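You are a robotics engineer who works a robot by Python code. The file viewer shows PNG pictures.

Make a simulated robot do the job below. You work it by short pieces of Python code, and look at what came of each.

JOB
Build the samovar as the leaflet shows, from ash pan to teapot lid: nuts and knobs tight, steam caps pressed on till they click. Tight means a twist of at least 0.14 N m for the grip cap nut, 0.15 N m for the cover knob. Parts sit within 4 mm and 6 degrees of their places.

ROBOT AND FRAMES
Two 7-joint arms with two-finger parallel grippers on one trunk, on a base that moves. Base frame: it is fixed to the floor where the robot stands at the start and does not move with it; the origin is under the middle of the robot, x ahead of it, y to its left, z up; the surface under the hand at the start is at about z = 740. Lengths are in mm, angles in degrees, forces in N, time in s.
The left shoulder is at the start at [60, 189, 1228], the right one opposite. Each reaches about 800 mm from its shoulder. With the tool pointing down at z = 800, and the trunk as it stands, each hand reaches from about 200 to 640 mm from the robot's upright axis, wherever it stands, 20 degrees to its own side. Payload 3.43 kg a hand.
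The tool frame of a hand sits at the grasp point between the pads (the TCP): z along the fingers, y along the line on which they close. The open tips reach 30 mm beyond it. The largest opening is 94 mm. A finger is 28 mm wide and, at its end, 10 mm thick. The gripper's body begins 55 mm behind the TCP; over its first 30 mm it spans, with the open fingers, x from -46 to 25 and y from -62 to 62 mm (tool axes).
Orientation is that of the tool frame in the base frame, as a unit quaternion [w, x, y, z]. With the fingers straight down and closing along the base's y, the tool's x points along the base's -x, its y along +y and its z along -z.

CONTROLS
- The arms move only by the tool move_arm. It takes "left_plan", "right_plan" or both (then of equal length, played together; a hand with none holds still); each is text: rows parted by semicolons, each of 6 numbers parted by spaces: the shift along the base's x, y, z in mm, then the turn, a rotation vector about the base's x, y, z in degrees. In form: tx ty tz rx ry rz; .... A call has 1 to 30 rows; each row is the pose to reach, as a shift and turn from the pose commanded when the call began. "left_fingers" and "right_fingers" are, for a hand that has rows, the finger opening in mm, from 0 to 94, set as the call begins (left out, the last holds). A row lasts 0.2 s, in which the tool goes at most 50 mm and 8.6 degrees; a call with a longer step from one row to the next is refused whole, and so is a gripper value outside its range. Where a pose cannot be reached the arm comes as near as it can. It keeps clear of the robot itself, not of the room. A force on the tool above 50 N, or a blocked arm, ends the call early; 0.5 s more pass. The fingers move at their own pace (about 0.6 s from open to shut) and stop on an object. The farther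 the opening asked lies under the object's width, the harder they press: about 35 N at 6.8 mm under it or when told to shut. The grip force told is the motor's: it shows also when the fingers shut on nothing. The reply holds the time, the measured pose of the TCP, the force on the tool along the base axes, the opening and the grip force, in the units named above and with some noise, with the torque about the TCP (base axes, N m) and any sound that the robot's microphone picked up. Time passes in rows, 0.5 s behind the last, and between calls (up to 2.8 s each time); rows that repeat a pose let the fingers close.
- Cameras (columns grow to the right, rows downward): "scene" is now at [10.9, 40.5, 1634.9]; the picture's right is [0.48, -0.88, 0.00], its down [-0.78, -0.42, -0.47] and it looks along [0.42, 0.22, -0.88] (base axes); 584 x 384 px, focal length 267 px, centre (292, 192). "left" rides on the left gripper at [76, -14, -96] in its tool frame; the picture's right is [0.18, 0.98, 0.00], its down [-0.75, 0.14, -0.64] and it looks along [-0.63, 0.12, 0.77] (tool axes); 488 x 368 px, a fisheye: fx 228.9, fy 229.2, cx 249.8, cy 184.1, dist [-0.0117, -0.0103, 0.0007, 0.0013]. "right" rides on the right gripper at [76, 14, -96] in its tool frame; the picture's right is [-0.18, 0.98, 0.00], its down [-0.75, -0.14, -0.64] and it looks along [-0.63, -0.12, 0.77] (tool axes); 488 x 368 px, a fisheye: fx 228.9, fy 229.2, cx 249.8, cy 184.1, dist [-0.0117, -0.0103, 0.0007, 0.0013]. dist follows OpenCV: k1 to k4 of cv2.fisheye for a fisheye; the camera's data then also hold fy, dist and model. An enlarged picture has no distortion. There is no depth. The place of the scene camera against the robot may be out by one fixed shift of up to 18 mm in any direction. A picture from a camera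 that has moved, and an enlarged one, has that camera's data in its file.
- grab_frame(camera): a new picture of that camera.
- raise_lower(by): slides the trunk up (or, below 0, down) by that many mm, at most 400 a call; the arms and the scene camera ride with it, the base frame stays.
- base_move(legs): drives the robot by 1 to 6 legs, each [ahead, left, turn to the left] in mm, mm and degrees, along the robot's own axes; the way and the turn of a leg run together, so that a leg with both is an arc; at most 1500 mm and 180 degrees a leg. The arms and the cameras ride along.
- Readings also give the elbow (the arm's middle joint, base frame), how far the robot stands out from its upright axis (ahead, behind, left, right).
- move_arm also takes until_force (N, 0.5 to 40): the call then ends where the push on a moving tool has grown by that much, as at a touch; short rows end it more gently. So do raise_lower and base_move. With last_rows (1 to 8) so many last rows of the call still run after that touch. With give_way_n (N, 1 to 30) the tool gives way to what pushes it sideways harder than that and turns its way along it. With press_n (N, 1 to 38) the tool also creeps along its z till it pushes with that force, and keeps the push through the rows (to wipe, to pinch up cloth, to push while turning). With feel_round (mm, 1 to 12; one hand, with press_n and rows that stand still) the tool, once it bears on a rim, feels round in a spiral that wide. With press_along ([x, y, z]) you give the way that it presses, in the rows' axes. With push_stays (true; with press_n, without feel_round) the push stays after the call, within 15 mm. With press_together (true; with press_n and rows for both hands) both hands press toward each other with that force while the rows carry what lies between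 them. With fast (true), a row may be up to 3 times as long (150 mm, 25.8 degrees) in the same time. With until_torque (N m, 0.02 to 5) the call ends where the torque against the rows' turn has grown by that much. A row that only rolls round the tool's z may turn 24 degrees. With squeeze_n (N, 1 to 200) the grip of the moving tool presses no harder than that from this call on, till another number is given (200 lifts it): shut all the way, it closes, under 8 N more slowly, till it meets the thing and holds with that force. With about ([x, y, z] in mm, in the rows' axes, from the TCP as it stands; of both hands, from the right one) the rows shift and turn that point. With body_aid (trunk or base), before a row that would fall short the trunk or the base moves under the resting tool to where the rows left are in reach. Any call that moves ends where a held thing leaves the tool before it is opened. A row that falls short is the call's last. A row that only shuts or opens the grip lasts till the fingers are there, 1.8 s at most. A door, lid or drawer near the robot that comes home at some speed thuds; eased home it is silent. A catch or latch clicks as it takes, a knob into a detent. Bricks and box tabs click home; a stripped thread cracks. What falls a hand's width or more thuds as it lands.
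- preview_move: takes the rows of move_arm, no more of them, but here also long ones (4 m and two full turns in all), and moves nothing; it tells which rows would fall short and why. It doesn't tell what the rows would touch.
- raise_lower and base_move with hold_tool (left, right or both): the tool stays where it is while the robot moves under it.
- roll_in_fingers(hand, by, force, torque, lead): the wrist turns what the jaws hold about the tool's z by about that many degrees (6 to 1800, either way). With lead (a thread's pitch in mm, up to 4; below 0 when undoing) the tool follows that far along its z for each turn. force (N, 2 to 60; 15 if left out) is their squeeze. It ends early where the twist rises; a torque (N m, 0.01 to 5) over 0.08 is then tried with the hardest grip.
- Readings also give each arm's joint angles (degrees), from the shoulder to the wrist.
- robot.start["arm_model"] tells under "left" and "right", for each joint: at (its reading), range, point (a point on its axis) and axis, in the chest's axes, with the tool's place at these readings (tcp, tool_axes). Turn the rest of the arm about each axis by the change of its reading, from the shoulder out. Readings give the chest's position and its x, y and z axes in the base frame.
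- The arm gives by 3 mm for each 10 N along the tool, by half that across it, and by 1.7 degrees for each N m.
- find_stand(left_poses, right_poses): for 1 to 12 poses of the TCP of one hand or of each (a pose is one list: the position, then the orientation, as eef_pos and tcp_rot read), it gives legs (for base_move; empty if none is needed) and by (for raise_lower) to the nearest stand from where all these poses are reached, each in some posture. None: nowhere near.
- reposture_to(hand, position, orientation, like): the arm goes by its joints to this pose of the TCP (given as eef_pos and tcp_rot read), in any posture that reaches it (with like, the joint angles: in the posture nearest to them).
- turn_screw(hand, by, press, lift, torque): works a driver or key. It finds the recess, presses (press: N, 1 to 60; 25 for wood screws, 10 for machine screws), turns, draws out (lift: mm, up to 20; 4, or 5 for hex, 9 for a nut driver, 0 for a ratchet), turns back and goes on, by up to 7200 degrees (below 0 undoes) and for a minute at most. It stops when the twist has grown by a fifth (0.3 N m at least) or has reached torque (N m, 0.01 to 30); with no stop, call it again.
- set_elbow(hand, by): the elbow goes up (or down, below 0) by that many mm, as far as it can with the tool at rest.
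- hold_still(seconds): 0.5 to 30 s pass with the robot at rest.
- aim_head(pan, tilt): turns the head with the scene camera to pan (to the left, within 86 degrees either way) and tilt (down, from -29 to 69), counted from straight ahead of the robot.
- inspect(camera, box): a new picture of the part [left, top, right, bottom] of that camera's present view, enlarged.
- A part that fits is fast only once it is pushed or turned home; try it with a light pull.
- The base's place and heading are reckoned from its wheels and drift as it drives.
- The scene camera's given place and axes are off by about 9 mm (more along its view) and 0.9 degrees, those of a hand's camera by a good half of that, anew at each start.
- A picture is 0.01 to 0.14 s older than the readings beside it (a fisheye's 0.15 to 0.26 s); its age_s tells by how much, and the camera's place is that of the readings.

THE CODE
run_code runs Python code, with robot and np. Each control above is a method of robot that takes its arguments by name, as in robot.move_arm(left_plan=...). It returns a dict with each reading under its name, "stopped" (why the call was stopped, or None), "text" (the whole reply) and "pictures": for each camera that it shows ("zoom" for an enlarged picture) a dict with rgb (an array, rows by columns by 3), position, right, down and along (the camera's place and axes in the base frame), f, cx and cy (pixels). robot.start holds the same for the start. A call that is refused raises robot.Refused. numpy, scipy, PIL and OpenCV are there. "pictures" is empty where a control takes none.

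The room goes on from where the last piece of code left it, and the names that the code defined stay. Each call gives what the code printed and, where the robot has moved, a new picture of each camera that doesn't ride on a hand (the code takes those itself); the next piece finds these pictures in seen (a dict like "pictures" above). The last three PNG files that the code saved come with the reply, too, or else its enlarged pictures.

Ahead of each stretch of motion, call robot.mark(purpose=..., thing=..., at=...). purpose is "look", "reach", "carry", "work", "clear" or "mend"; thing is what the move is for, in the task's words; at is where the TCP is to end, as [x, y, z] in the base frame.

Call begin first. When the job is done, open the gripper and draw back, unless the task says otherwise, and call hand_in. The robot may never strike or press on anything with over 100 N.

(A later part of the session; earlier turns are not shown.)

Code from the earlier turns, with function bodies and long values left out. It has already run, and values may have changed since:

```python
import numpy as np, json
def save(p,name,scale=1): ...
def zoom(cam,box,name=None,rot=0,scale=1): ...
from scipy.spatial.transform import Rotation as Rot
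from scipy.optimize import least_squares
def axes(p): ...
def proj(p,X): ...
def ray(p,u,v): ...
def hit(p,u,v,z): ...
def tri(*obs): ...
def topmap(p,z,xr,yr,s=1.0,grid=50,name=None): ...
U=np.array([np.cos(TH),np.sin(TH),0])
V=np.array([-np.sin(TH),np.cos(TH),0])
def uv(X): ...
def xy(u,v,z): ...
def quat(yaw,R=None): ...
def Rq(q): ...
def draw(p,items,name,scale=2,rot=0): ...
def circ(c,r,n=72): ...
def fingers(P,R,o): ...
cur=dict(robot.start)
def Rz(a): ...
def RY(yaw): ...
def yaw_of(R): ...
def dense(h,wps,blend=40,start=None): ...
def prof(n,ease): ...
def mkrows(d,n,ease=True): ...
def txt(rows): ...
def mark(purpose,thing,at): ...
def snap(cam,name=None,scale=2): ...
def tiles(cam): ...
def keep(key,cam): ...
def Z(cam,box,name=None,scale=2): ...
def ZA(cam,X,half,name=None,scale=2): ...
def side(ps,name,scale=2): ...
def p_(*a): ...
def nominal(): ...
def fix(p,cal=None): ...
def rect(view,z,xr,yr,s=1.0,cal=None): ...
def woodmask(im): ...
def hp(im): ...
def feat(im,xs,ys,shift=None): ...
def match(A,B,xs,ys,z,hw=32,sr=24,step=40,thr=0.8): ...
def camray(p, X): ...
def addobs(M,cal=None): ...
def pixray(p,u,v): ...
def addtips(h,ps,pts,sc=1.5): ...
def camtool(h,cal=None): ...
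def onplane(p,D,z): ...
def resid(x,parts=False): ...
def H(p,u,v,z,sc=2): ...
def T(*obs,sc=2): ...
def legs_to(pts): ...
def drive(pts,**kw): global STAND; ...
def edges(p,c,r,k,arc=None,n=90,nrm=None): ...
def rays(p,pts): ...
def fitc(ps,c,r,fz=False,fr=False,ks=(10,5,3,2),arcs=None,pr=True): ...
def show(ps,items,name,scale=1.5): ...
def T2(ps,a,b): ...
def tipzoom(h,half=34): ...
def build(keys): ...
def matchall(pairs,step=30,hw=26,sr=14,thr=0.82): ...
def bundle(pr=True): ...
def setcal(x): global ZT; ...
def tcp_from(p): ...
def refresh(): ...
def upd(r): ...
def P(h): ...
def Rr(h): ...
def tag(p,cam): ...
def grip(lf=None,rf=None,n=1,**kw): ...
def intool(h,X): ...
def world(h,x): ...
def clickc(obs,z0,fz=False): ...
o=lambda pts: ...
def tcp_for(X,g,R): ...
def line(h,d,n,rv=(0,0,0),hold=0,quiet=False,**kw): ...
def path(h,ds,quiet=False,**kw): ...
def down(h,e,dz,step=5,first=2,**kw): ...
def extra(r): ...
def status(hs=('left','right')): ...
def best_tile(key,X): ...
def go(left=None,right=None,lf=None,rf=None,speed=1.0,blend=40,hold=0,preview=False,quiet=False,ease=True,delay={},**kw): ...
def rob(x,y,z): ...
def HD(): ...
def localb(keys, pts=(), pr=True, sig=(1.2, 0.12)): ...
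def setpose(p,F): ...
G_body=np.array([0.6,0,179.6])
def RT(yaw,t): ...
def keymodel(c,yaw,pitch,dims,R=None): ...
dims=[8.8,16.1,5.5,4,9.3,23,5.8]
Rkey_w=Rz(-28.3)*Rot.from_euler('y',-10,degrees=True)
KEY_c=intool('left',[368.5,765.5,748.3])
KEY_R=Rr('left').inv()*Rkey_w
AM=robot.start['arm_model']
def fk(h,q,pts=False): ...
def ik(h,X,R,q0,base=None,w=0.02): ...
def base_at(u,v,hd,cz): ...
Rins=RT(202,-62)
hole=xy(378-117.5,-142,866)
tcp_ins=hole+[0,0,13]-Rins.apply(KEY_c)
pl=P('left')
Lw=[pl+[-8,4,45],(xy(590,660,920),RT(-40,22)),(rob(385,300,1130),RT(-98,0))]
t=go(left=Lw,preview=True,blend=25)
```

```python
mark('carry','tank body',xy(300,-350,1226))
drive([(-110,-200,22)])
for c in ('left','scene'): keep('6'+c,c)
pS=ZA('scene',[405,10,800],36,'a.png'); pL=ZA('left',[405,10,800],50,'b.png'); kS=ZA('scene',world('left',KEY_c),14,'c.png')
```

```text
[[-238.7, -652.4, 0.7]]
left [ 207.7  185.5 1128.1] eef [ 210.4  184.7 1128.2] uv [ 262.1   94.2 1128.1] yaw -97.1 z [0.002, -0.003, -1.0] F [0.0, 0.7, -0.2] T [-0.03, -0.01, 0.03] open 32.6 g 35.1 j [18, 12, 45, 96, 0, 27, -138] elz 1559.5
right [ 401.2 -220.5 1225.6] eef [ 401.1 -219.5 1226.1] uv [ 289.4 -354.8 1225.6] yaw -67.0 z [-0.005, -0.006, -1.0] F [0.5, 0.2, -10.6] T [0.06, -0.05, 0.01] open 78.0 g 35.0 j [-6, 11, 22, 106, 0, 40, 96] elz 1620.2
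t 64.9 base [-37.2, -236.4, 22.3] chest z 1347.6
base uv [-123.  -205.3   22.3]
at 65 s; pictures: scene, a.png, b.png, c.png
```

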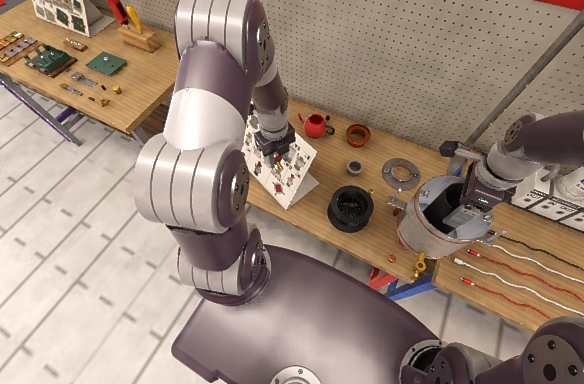

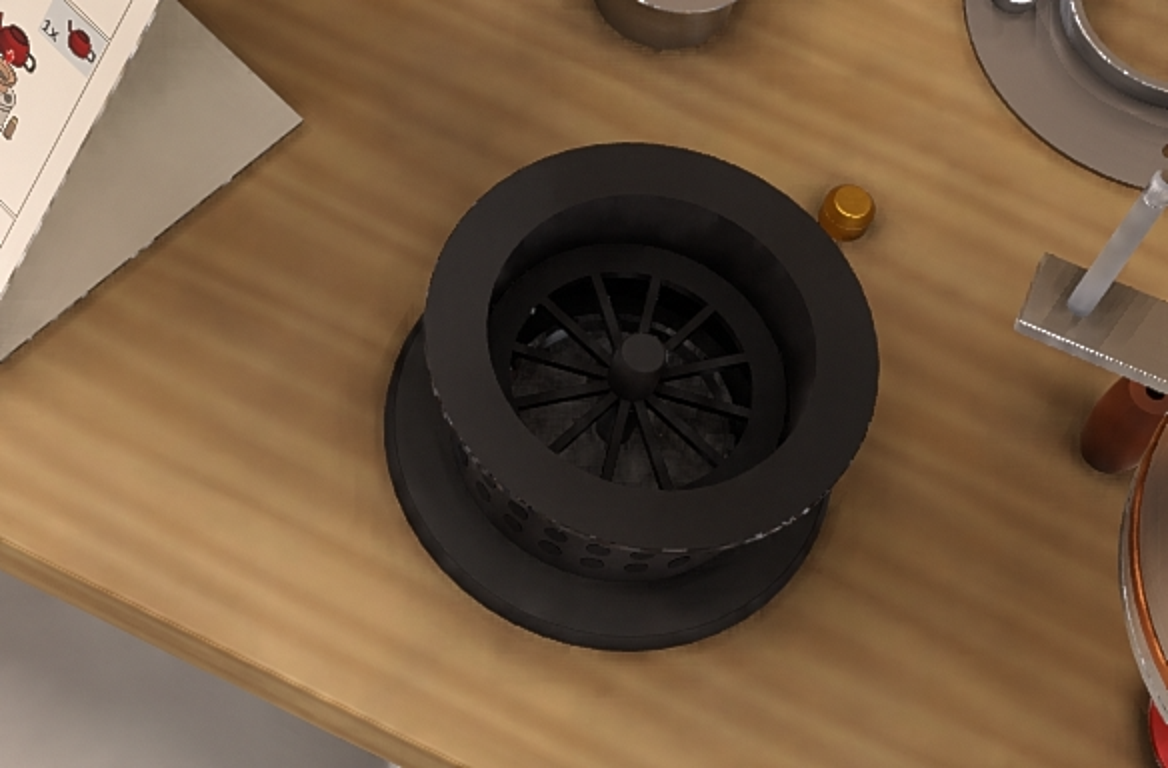

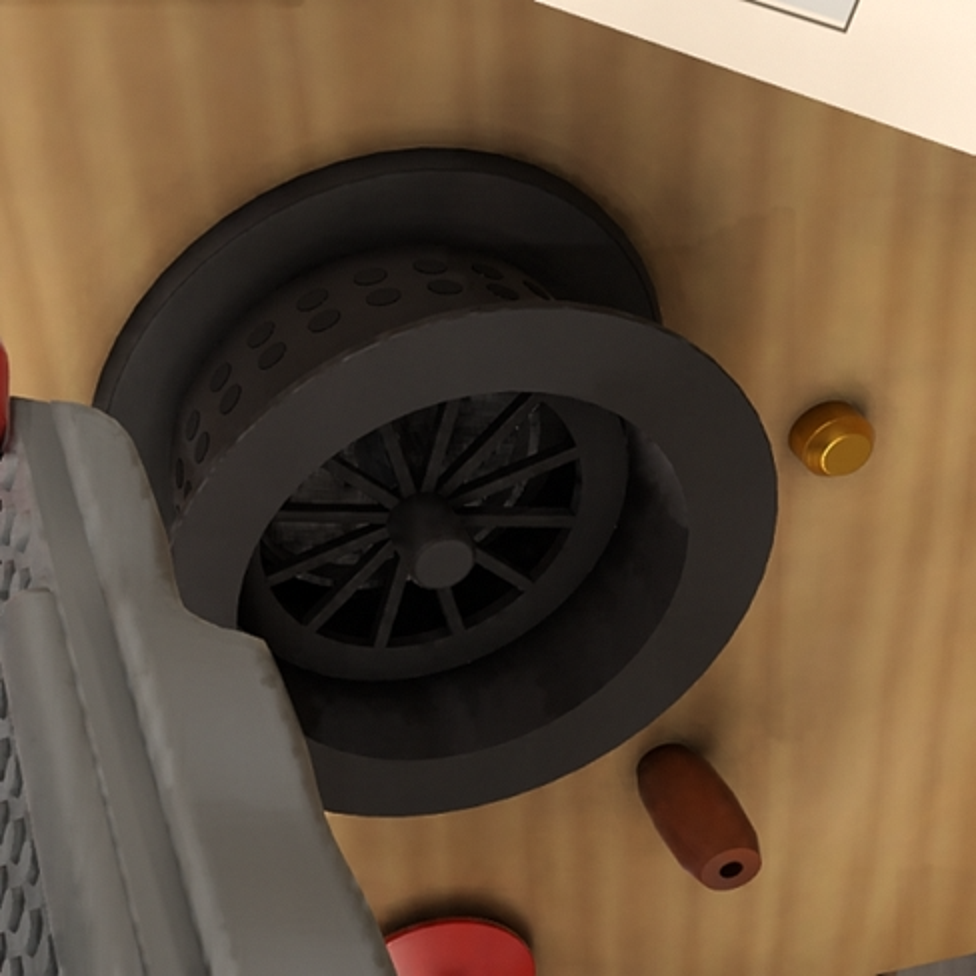

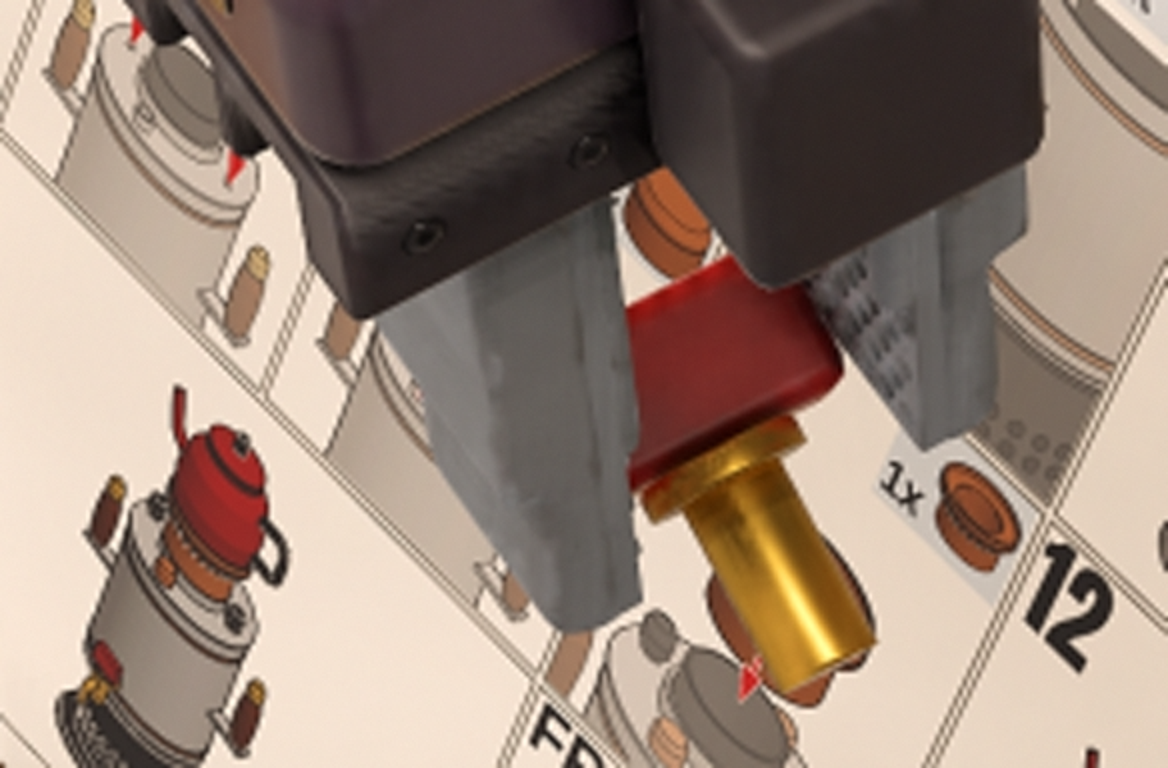

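```python
c,r=clickc([(pS,[(630,194),(815,345),(660,490),(487,320)],2),(pL,[(520,392),(688,520),(400,759),(238,610)],2)],829)
cB,rB=fitc([pS,pL],c,r,ks=(3,2))
for p in (pS,pL): fitc([p],[*cB[:2],829],57.6,fz=True,ks=(4,2)); fitc([p],[*cB[:2],829],79.3,fz=True,ks=(4,2))
PED=np.array([*cB[:2],829]); Rb=RY(-67.7)
tg=tcp_for(PED+[0,0,14],G_body,Rb); print(tg)
Rw_=[(tg+[0,-25,150],Rb),tg+[0,0,70],tg]
go(right=Rw_,preview=True)
```

```text
click [408.64, 9.7, 826.91, 57.94] 0.16
circle [408.7, 9.44, 826.77] r 58.03 n 169 inl 0.95 med 0.16
circle [407.59, 8.97, 829.0] r 57.75 n 89 inl 0.93 med 0.10
circle [406.89, 8.65, 829.0] r 79.99 n 90 inl 0.78 med 0.22
circle [407.59, 10.86, 829.0] r 57.86 n 80 inl 0.96 med 0.09
circle [407.53, 11.07, 829.0] r 79.54 n 66 inl 0.92 med 0.14
[ 408.9    8.9 1022.6]
9 every row is in reach
at 65 s; pictures: scene
```

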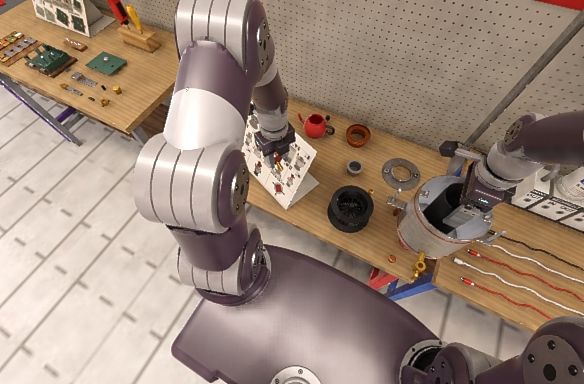

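```python
PED=np.array([408,9.7,829]); tg=tcp_for(PED+[0,0,14],G_body,Rb)
mark('carry','tank body',tg-[0,0,24])
go(right=[(tg+[0,-25,150],Rb),tg+[0,0,70],tg],speed=0.8)
pS=ZA('scene',[405,10,880],44); pL=ZA('left',[405,10,860],75)
b0=world('right',G_body); print(b0)
ax=lambda h:world('right',G_body-[0,0,h])
it=[circ(ax(191),39),circ(ax(156.5),79.6),circ(ax(10),79.6),circ(PED,79.4),circ([*PED[:2],741],84)]
show([pS],it,'a.png',2); show([pL],it,'b.png',2)
```

```text
right [ 409.3    6.6 1026.1] eef [ 408.5    6.7 1024.7] uv [ 381.9 -147.2 1026.1] yaw -67.8 z [0.004, -0.0, -1.0] F [0.0, -0.1, -10.8] T [0.0, -0.02, 0.0] open 78.0 g 34.8 j [-29, 62, 17, 61, 0, 40, 119] elz 1419.5
t 68.3 base [-37.2, -236.4, 22.3] chest z 1347.6
[409.7   7.2 846.5]
at 68 s; pictures: scene, a.png, b.png
```

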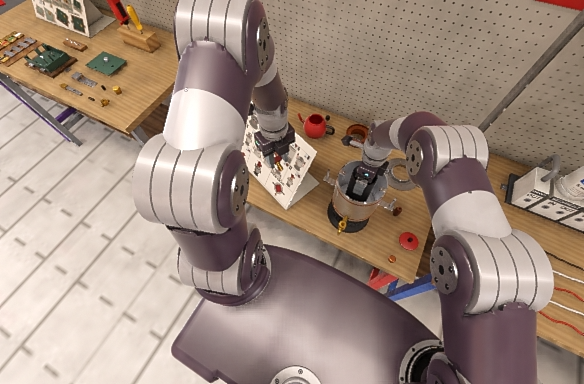

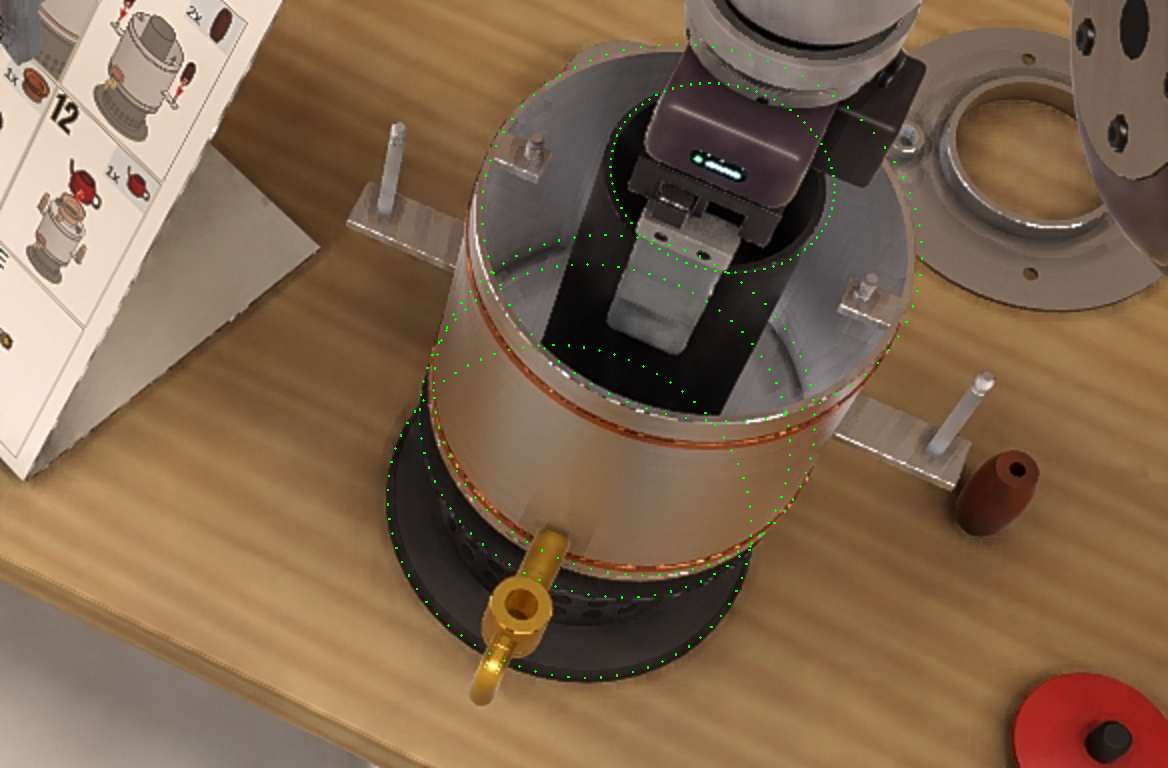

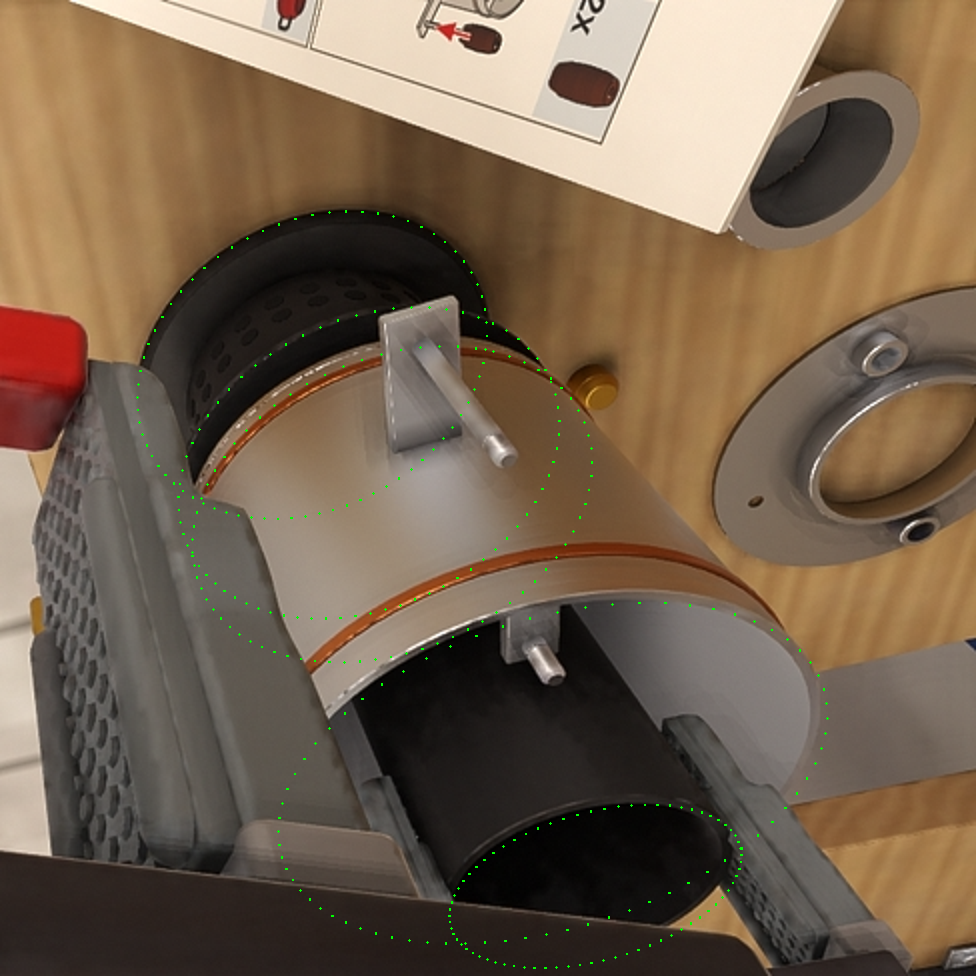

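```python
def shifted(p,d):
    q=fix(p); q=dict(q); q['position']=q['position']+np.array(d); return q
# tie both pictures to the pedestal's rim
cs,_=fitc([pS],PED,79.4,fz=True,fr=True,ks=(3,2),arcs=[(140,250)]); cs2,rs2=fitc([pS],[*PED[:2],741],84.5,fz=True,ks=(3,2),arcs=[(110,290)])
cl,_=fitc([pL],PED,79.4,fz=True,fr=True,ks=(3,2),arcs=[(30,190)]); cl2,rl2=fitc([pL],[*PED[:2],741],84.5,fz=True,ks=(3,2),arcs=[(30,200)])
qS=shifted(pS,[*(PED-cs2)[:2],0]); qL=shifted(pL,[*(PED-cl2)[:2],0])
c,r=clickc([(qS,[(472,190),(520,96),(660,46),(914,250),(880,362),(720,423),(540,352)],2),(qL,[(330,712),(480,618),(640,594),(790,640),(820,720),(795,795)],2)],1002)
cr,rr=fitc([qS,qL],c,r,ks=(2,2))
c,r=clickc([(qS,[(436,420),(470,493),(600,565),(660,570),(740,547)],2),(qL,[(207,488),(280,402),(370,358),(490,350),(560,383)],2)],862)
show([qS],[circ(cr,rr),circ(c,r),circ([*PED[:2],741],rs2)],'a.png',2); show([qL],[circ(cr,rr),circ(c,r),circ([*PED[:2],741],rl2)],'b.png',2)
```

```text
circle [407.59, 8.74, 829.0] r 79.40 n 78 inl 0.37 med 0.56
circle [406.62, 8.48, 741.0] r 84.47 n 90 inl 0.94 med 0.10
circle [408.57, 9.31, 829.0] r 79.40 n 78 inl 0.59 med 0.23
circle [407.54, 9.98, 741.0] r 84.82 n 89 inl 0.89 med 0.18
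click [406.96, 9.78, 1003.16, 80.17] 1.94
circle [408.09, 9.44, 1001.36] r 79.65 n 105 inl 0.51 med 0.39
click [409.06, 9.51, 860.41, 79.12] 1.24
at 68 s; pictures: a.png, b.png
```

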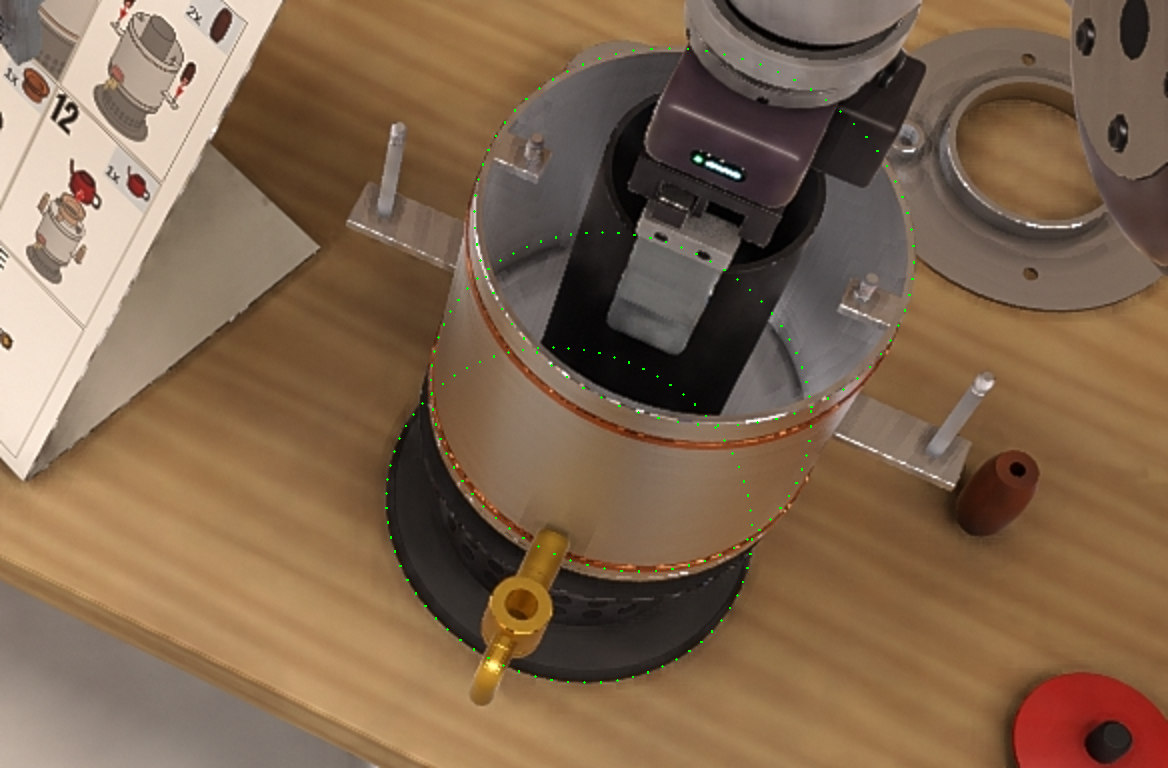

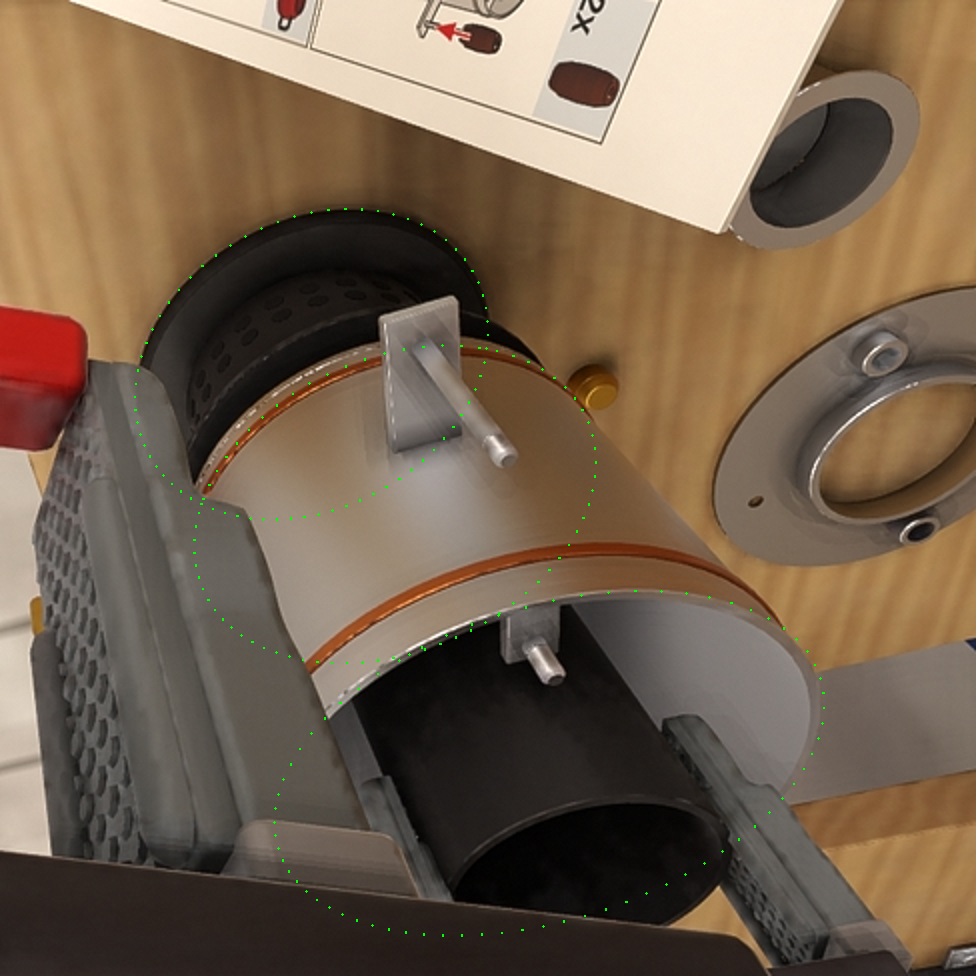

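```python
z0=P('right')[2]
down('right',[-0.5,0.2],34,step=4,until_force=8)
print('went',z0-P('right')[2],'bottom',world('right',G_body))
```

```text
>> stopped in row 8 (right hand): the force on the tool changed by as much as was asked; the commanded pose now lies on the row's line, as far along as the tool got
right [ 408.4    7.4 1003. ] eef [ 408.7    6.  1002.4] uv [ 381.5 -146.1 1003. ] yaw -67.6 z [-0.004, 0.004, -1.0] F [-0.4, -0.2, -9.9] T [0.03, -0.01, 0.01] open 78.0 g 35.0 j [-29, 66, 17, 59, 0, 38, 118] elz 1399.5
t 70.4 base [-37.2, -236.4, 22.3] chest z 1347.5
went 23.05020447033371 bottom [407.4   8.7 823.4]
at 70 s; pictures: scene
```

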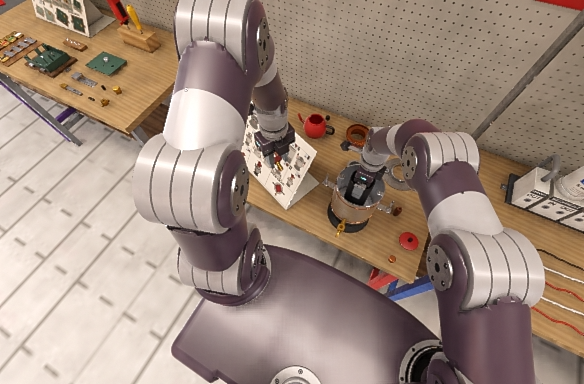

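```python
pS=ZA('scene',PED-U*70,20,'a.png'); pL=ZA('left',PED+V*60-U*20,36,'b.png')
```

```text
at 70 s; pictures: a.png, b.png
```

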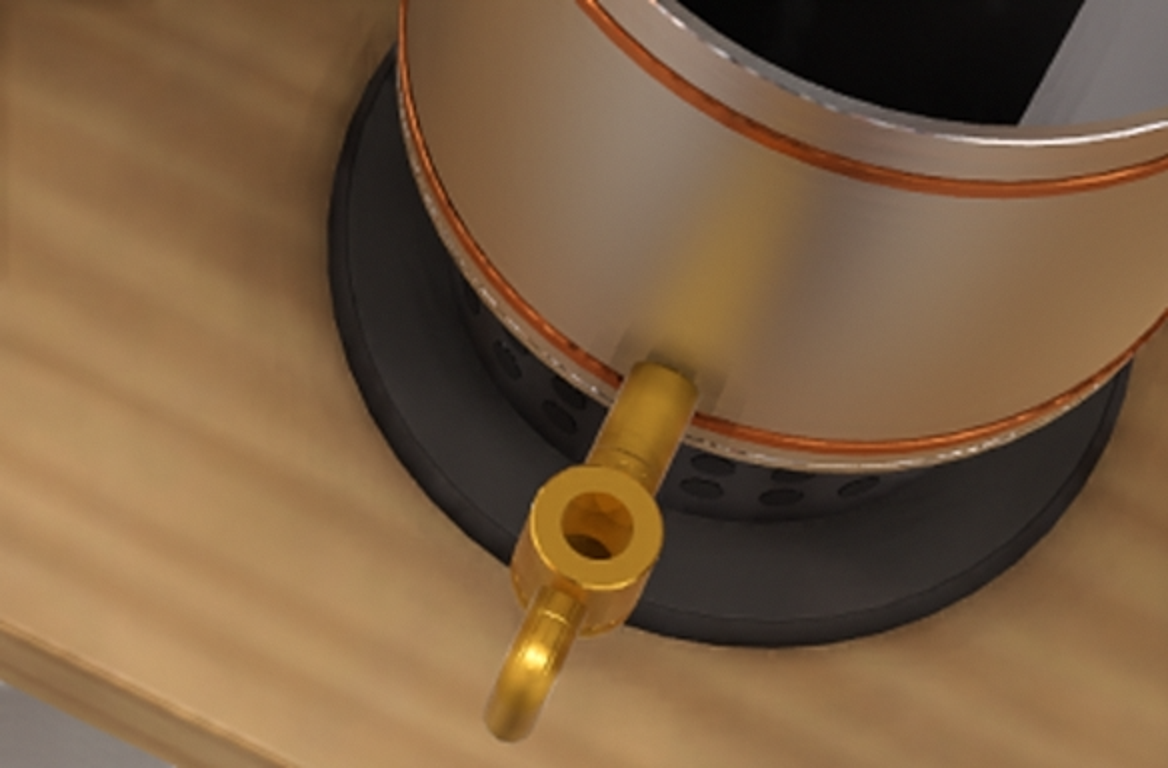

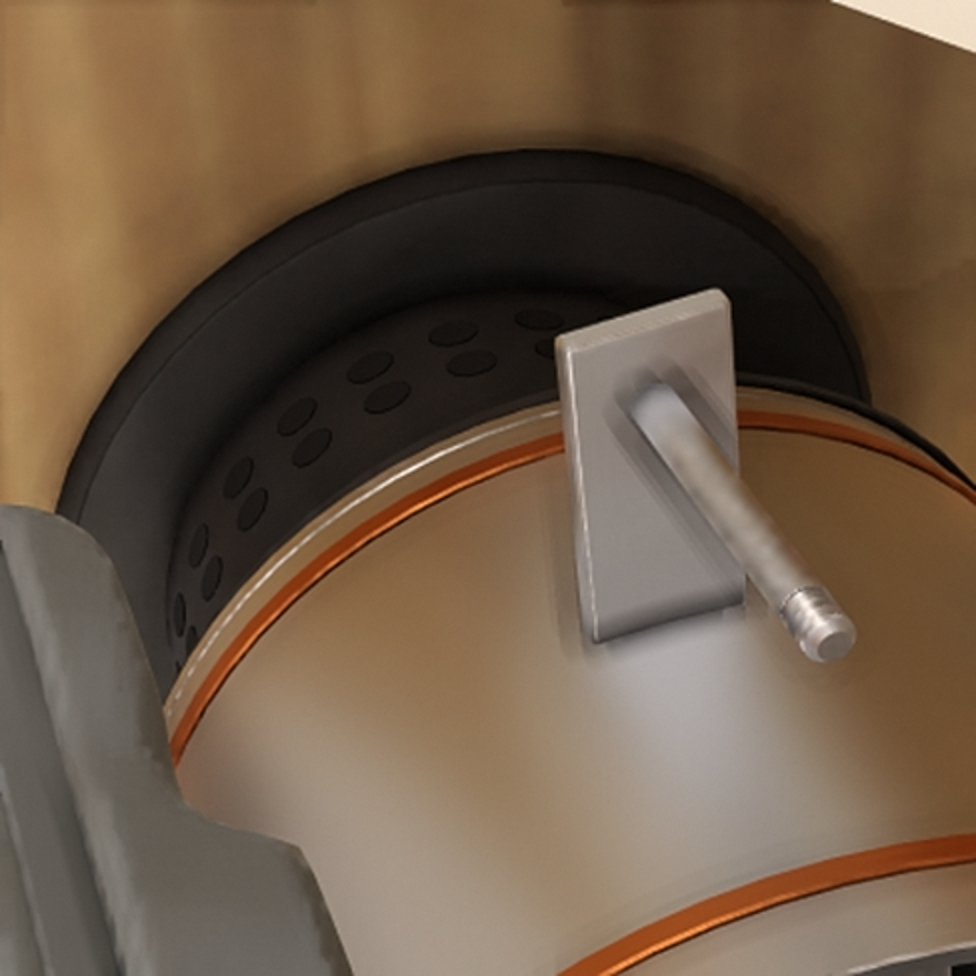

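```python
z0=(P('right')[2]+cur['right_eef_pos'][2])/2
line('right',[0.8,0.3,-5],2,hold=2)
print('went',z0-(P('right')[2]+cur['right_eef_pos'][2])/2)
pS=ZA('scene',PED-U*70,20,'a.png'); pL=ZA('left',PED+V*60-U*20,36,'b.png')
```

```text
right [ 408.8    7.8 1003.4] eef [ 407.8    8.4 1003. ] uv [ 381.9 -145.9 1003.4] yaw -67.6 z [-0.003, 0.007, -1.0] F [0.8, -1.8, 3.0] T [0.2, 0.08, 0.08] open 78.0 g 35.0 j [-29, 66, 17, 58, 0, 39, 118] elz 1395.9
t 71.2 base [-37.2, -236.4, 22.2] chest z 1346.9
went -0.4618365533066253
at 71 s; pictures: scene, a.png, b.png
```

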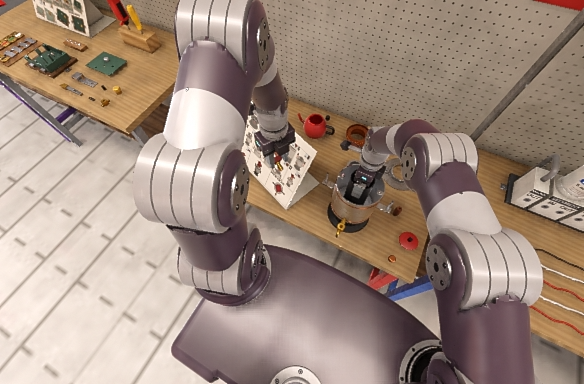

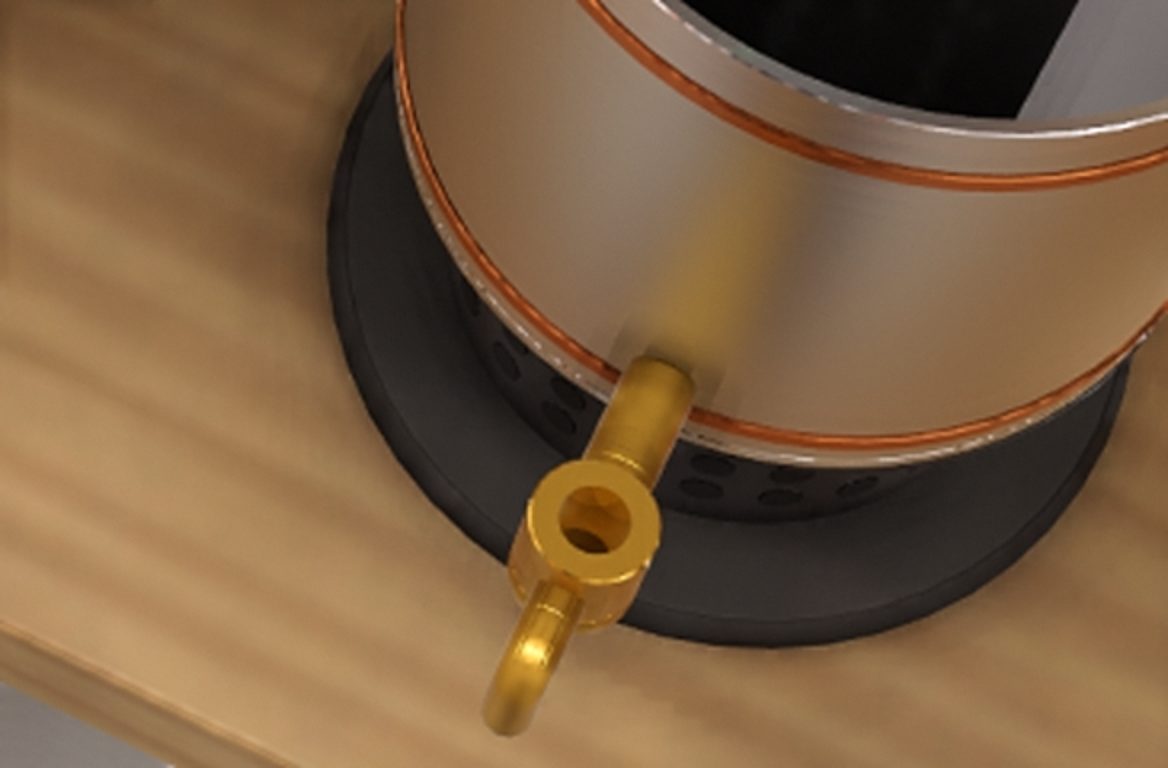

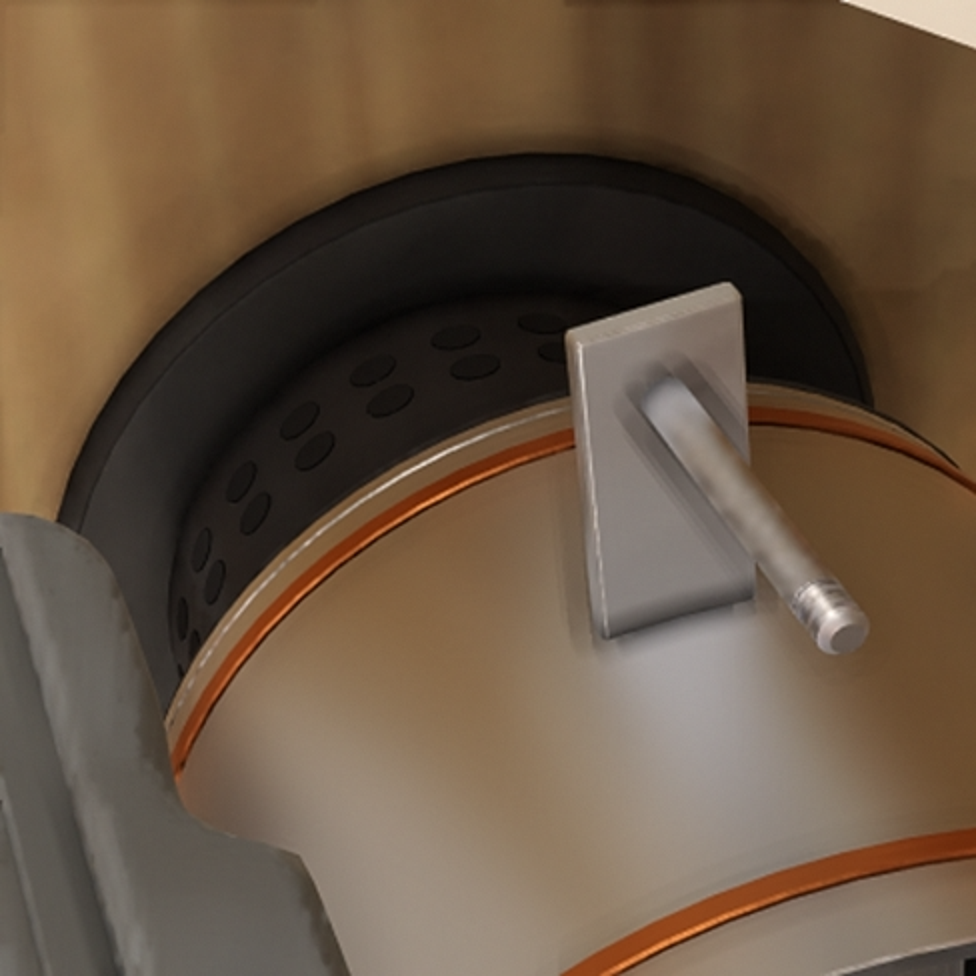

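```python
mark('clear','tank body',xy(300,-400,1060))
grip(rf=94)
pS=ZA('scene',PED-U*70,20)
for z in (865,868,871): w=H(pS,595,517,z); print(w,np.linalg.norm((w-PED)[:2]))
valve=H(pS,595,517,868)
Rins=RT(202.3,-62)
KEY_end=KEY_c+KEY_R.apply([35.8,0,0])
hov=tcp_for(valve+[0,0,14],KEY_end,Rins); print(uv(hov))
pr=P('right')
Rw_=[pr+[0,0,75],(xy(370,-250,1095),-30),(xy(290,-400,1040),55)]
Lw=[(xy(205,-20,1085),RT(-145,-32)),(hov+[0,0,70]-U*10,Rins),hov]
go(left=Lw,right=Rw_,delay={'left':4},preview=True,blend=25)
```

```text
right [ 409.     7.9 1002.4] eef [ 408.3    8.4 1003.3] uv [ 382.2 -145.9 1002.4] yaw -67.6 z [-0.004, 0.004, -1.0] F [0.1, -0.2, -0.2] T [-0.02, 0.03, -0.01] open 93.7 g 0.0 j [-29, 66, 17, 58, 0, 39, 118] elz 1397.8
t 72.9 base [-37.2, -236.4, 22.3] chest z 1349.2
[299.  -35.4 865. ] 117.9603206911955
[297.9 -36.  868. ] 119.20575644329585
[296.8 -36.5 871. ] 120.45120681925444
[ 234.3 -145.4  921. ]
18 left hand would fall short: row 13, 14, 15, 16, 17, 18 (row 13: the arm would meet the robot's body; short by 4.0 mm and 1.0 degrees; another posture of the arm reaches the last pose; with body_aid the robot looks for a place from which the rows are in reach)
at 73 s; pictures: scene, 470_zoom.png
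```

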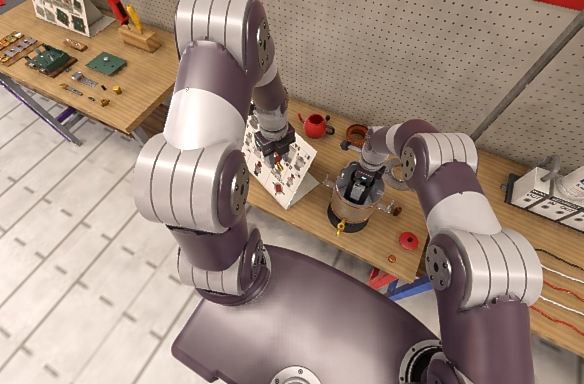

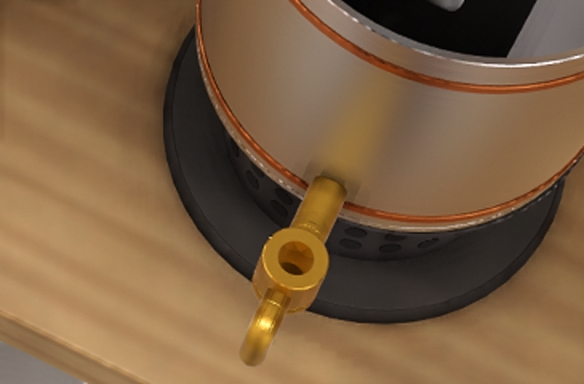

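```python
variants={
 'A':[(xy(225,-10,1010),RT(-145,-25)),(xy(225,-90,950),RT(-158,-50)),(hov,Rins)],
 'B':[(xy(215,0,980),RT(-135,-20)),(xy(222,-60,925),RT(-158,-45)),(hov,Rins)],
 'C':[(xy(205,-60,1050),RT(-150,-10)),(xy(205,-142,950),RT(-158,-35)),(hov,Rins)],
}
for k,w in variants.items():
    print(k,end=' '); go(left=w+[hov-[0,0,40]],preview=True,blend=20)
```

```text
A 14 left hand would fall short: row 6, 10, 11, 12, 13, 14 (row 6: joint 3 at its end (1 is at the shoulder); short by 21.0 mm and 7.0 degrees; the last pose is in reach with the trunk moved by -50.0 mm; with body_aid the robot looks for a place from which the rows are in reach)
B 14 left hand would fall short: row 10, 11, 12, 13, 14 (row 10: joint 3, 5, 6 at its end (1 is at the shoulder); short by 9.0 mm and 4.0 degrees; the last pose is in reach with the trunk moved by -50.0 mm; with body_aid the robot looks for a place from which the rows are in reach)
C 16 left hand would fall short: row 8, 13, 14, 15, 16 (row 8: joint 3 at its end (1 is at the shoulder); short by 7.0 mm and 1.0 degrees; the last pose is in reach with the trunk moved by -50.0 mm; with body_aid the robot looks for a place from which the rows are in reach)
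at 73 s; pictures: scene
```

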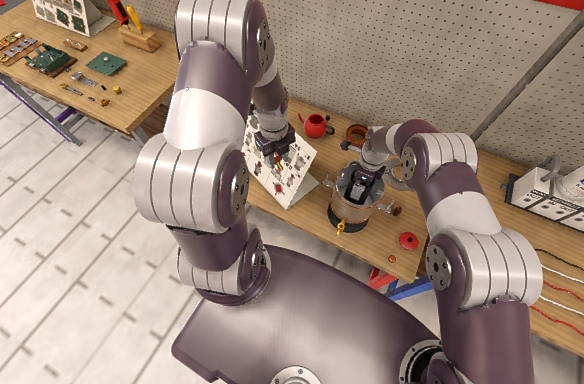

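```python
def fkw(h,q):
    X,R,Ps=fk(h,q,True); bx,by,hd=cur['robot x, y, heading']; b=np.array([bx,by,cur['chest position'][2]]); Q=Rz(hd)
    return Q.apply(X)+b,Q*R,Q.apply(Ps)+b
q0=np.array(cur['left_joint angles'])
for g in ([-47,95,23,93,40,-84,-158],[-47,80,45,75,40,-80,-160]):
    q1,e=ik('left',hov,Rins,g); q2,e2=ik('left',hov-[0,0,40],Rins,q1); print(np.round(q1),round(e,1),np.round(q2),round(e2,1),fk('left',q1,True)[2][[3,5]])
q1,e=ik('left',hov,Rins,[-47,90,30,90,40,-84,-158])
for s in np.linspace(0,1,11):
    X,R,Ps=fkw('left',q0+(q1-q0)*s)
    print('%.1f'%s,'tcp',uv(X),'key',uv(X+R.apply(KEY_end)),'cam',uv(X+R.apply([91,-14,-111])),'wrist',uv(Ps[5]),'elbow',uv(Ps[3]))
```

```text
[ -48.   88.   25.  100.   41.  -86. -156.] 0.0 [ -48.   96.   22.   92.   41.  -84. -158.] 0.0 [[ 255.4  -29.6  -86. ]
 [ 176.7   57.9 -331.9]]
[ -48.   75.   49.   83.   41.  -81. -160.] 0.0 [ -48.   84.   46.   75.   42.  -80. -161.] 0.0 [[ 237.8  -10.2  -75.1]
 [ 176.7   57.9 -331.9]]
0.0 tcp [ 258.    90.3 1132. ] key [ 247.7   72.  1088.6] cam [ 289.1  176.7 1243.2] wrist [ 257.1   90.2 1337. ] elbow [ 111.3   40.8 1562.1]
0.1 tcp [ 288.2   52.9 1097.3] key [ 280.7   35.6 1052.9] cam [ 315.5  136.3 1211.7] wrist [ 267.9   52.5 1301.3] elbow [ 140.6   25.2 1540.9]
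0.2 tcp [ 309.2   15.1 1063.9] key [ 304.4   -0.9 1018.7] cam [ 332.    94.7 1182. ] wrist [ 270.4   13.5 1265.2] elbow [ 165.9    3.3 1516.8]
0.3 tcp [ 321.1  -20.8 1032.3] key [319.3 -35.2 986.3] cam [ 338.9   53.6 1154.5] wrist [ 264.6  -25.1 1229.3] elbow [ 185.7  -23.8 1490.3]
0.4 tcp [ 324.6  -53.2 1003. ] key [326.  -65.5 956.3] cam [ 336.5   14.7 1129.7] wrist [ 250.5  -61.4 1193.9] elbow [ 199.1  -54.8 1461.6]
0.5 tcp [320.8 -80.8 976.8] key [325.6 -90.6 929.8] cam [ 325.7  -21.  1107.9] wrist [ 228.9  -93.6 1159.5] elbow [ 205.3  -88.  1431.1]
0.6 tcp [ 310.9 -102.9  954.6] key [ 319.5 -110.1  907.6] cam [ 307.4  -52.7 1089.7] wrist [ 200.6 -120.  1126.6] elbow [ 203.9 -121.8 1399.2]
0.7 tcp [ 296.2 -119.8  937.4] key [ 309.2 -124.1  891.1] cam [ 282.7  -79.8 1075.2] wrist [ 167.2 -139.4 1095.4] elbow [ 194.9 -154.5 1366.3]
0.8 tcp [ 278.1 -131.8  925.8] key [ 295.8 -133.6  881. ] cam [ 252.5 -102.1 1064.6] wrist [ 130.3 -150.7 1066.6] elbow [ 178.7 -184.3 1332.8]
0.9 tcp [ 257.3 -139.9  920.4] key [ 280.3 -140.   877.9] cam [ 217.6 -119.5 1057.5] wrist [  91.6 -153.1 1040.4] elbow [ 156.2 -209.6 1299.2]
1.0 tcp [ 234.3 -145.4  921. ] key [ 262.7 -144.9  882. ] cam [ 178.9 -131.7 1053.4] wrist [  53.3 -146.4 1017.3] elbow [ 128.5 -229.1 1266. ]
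at 73 s; pictures: none, as the robot has not moved
```

```python
def pv(h,w,blend=20):
    d=dense(h,w,blend); n=1
    while prof(n,True)[1]<d[2]: n+=1
    return n,robot.preview_move(**{h+'_plan':txt(mkrows(d,n))})['text']
for dz in (0,40,70,120):
  for k,w in {'A':[(xy(225,-10,1010),RT(-145,-25)),(xy(225,-90,950),RT(-158,-50))],
              'D':[(xy(235,-40,1040),RT(-150,-40))],
              'E':[(xy(240,0,1060),RT(-140,-45)),(xy(235,-70,960),RT(-150,-62))],
              'F':[(xy(215,-60,1010),RT(-150,-25))]}.items():
    ww=[(p+[0,0,dz*0.6],r) for p,r in w]+[(hov+[0,0,dz],Rins),hov+[0,0,dz-40]]
    print(dz,k,*pv('left',ww))
```

```text
0 A 14 left hand would fall short: row 6, 10, 11, 12, 13, 14 (row 6: joint 3 at its end (1 is at the shoulder); short by 21.0 mm and 7.0 degrees; the last pose is in reach with the trunk moved by -50.0 mm; with body_aid the robot looks for a place from which the rows are in reach)
0 D 14 left hand would fall short: row 11, 12, 13, 14 (row 11: joint 3, 6 at its end (1 is at the shoulder); short by 46.0 mm and 7.0 degrees; the last pose is in reach with the trunk moved by -50.0 mm; with body_aid the robot looks for a place from which the rows are in reach)
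0 E 14 left hand would fall short: row 9, 10, 11, 12, 13, 14 (row 9: joint 3, 6 at its end (1 is at the shoulder); short by 21.0 mm and 4.0 degrees; the last pose is in reach with the trunk moved by -50.0 mm; with body_aid the robot looks for a place from which the rows are in reach)
0 F 14 left hand would fall short: row 11, 12, 13, 14 (row 11: joint 3, 6 at its end (1 is at the shoulder); short by 14.0 mm and 5.0 degrees; the last pose is in reach with the trunk moved by -50.0 mm; with body_aid the robot looks for a place from which the rows are in reach)
40 A 14 left hand would fall short: row 6, 11, 12, 13, 14 (row 6: joint 2, 3 at its end (1 is at the shoulder); short by 17.0 mm and 6.0 degrees; another posture of the arm reaches the last pose; with body_aid the robot looks for a place from which the rows are in reach)
40 D 14 left hand would fall short: row 11, 12, 13, 14 (row 11: joint 3, 6 at its end (1 is at the shoulder); short by 34.0 mm and 6.0 degrees; another posture of the arm reaches the last pose; with body_aid the robot looks for a place from which the rows are in reach)
40 E 14 left hand would fall short: row 9, 10, 11, 12, 13, 14 (row 9: joint 3, 6 at its end (1 is at the shoulder); short by 8.0 mm and 2.0 degrees; another posture of the arm reaches the last pose; with body_aid the robot looks for a place from which the rows are in reach)
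40 F 14 left hand would fall short: row 11, 12, 13, 14 (row 11: joint 3, 6 at its end (1 is at the shoulder); short by 7.0 mm and 3.0 degrees; another posture of the arm reaches the last pose; with body_aid the robot looks for a place from which the rows are in reach)
70 A 14 left hand would fall short: row 6, 11, 12, 13, 14 (row 6: joint 2 at its end (1 is at the shoulder); short by 16.0 mm and 6.0 degrees; another posture of the arm reaches the last pose; with body_aid the robot looks for a place from which the rows are in reach)
70 D 13 left hand would fall short: row 10, 11, 12, 13 (row 10: joint 3, 6 at its end (1 is at the shoulder); short by 12.0 mm and 2.0 degrees; another posture of the arm reaches the last pose; with body_aid the robot looks for a place from which the rows are in reach)
70 E 14 left hand would fall short: row 10, 11, 12, 13, 14 (row 10: joint 3, 6 at its end (1 is at the shoulder); short by 46.0 mm and 8.0 degrees; another posture of the arm reaches the last pose; with body_aid the robot looks for a place from which the rows are in reach)
70 F 14 left hand would fall short: row 11, 12, 13, 14 (row 11: the arm would meet the robot's body; short by 10.0 mm and 3.0 degrees; another posture of the arm reaches the last pose; with body_aid the robot looks for a place from which the rows are in reach)
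120 A 14 left hand would fall short: row 6, 11, 12, 13, 14 (row 6: joint 2 at its end (1 is at the shoulder); short by 13.0 mm and 6.0 degrees; the last pose is in reach with the trunk moved by 50.0 mm; with body_aid the robot looks for a place from which the rows are in reach)
120 D 13 left hand would fall short: row 10, 11, 12, 13 (row 10: the arm would meet the robot's body; short by 4.0 mm and 1.0 degrees; the last pose is in reach with the trunk moved by 50.0 mm; with body_aid the robot looks for a place from which the rows are in reach)
120 E 14 left hand would fall short: row 10, 11, 12, 13, 14 (row 10: joint 3, 6 at its end (1 is at the shoulder); short by 33.0 mm and 6.0 degrees; the last pose is in reach with the trunk moved by 50.0 mm; with body_aid the robot looks for a place from which the rows are in reach)
120 F 14 left hand would fall short: row 11, 12, 13, 14 (row 11: the arm would meet the robot's body; short by 11.0 mm and 4.0 degrees; the last pose is in reach with the trunk moved by 50.0 mm; with body_aid the robot looks for a place from which the rows are in reach)
at 73 s; pictures: scene
```

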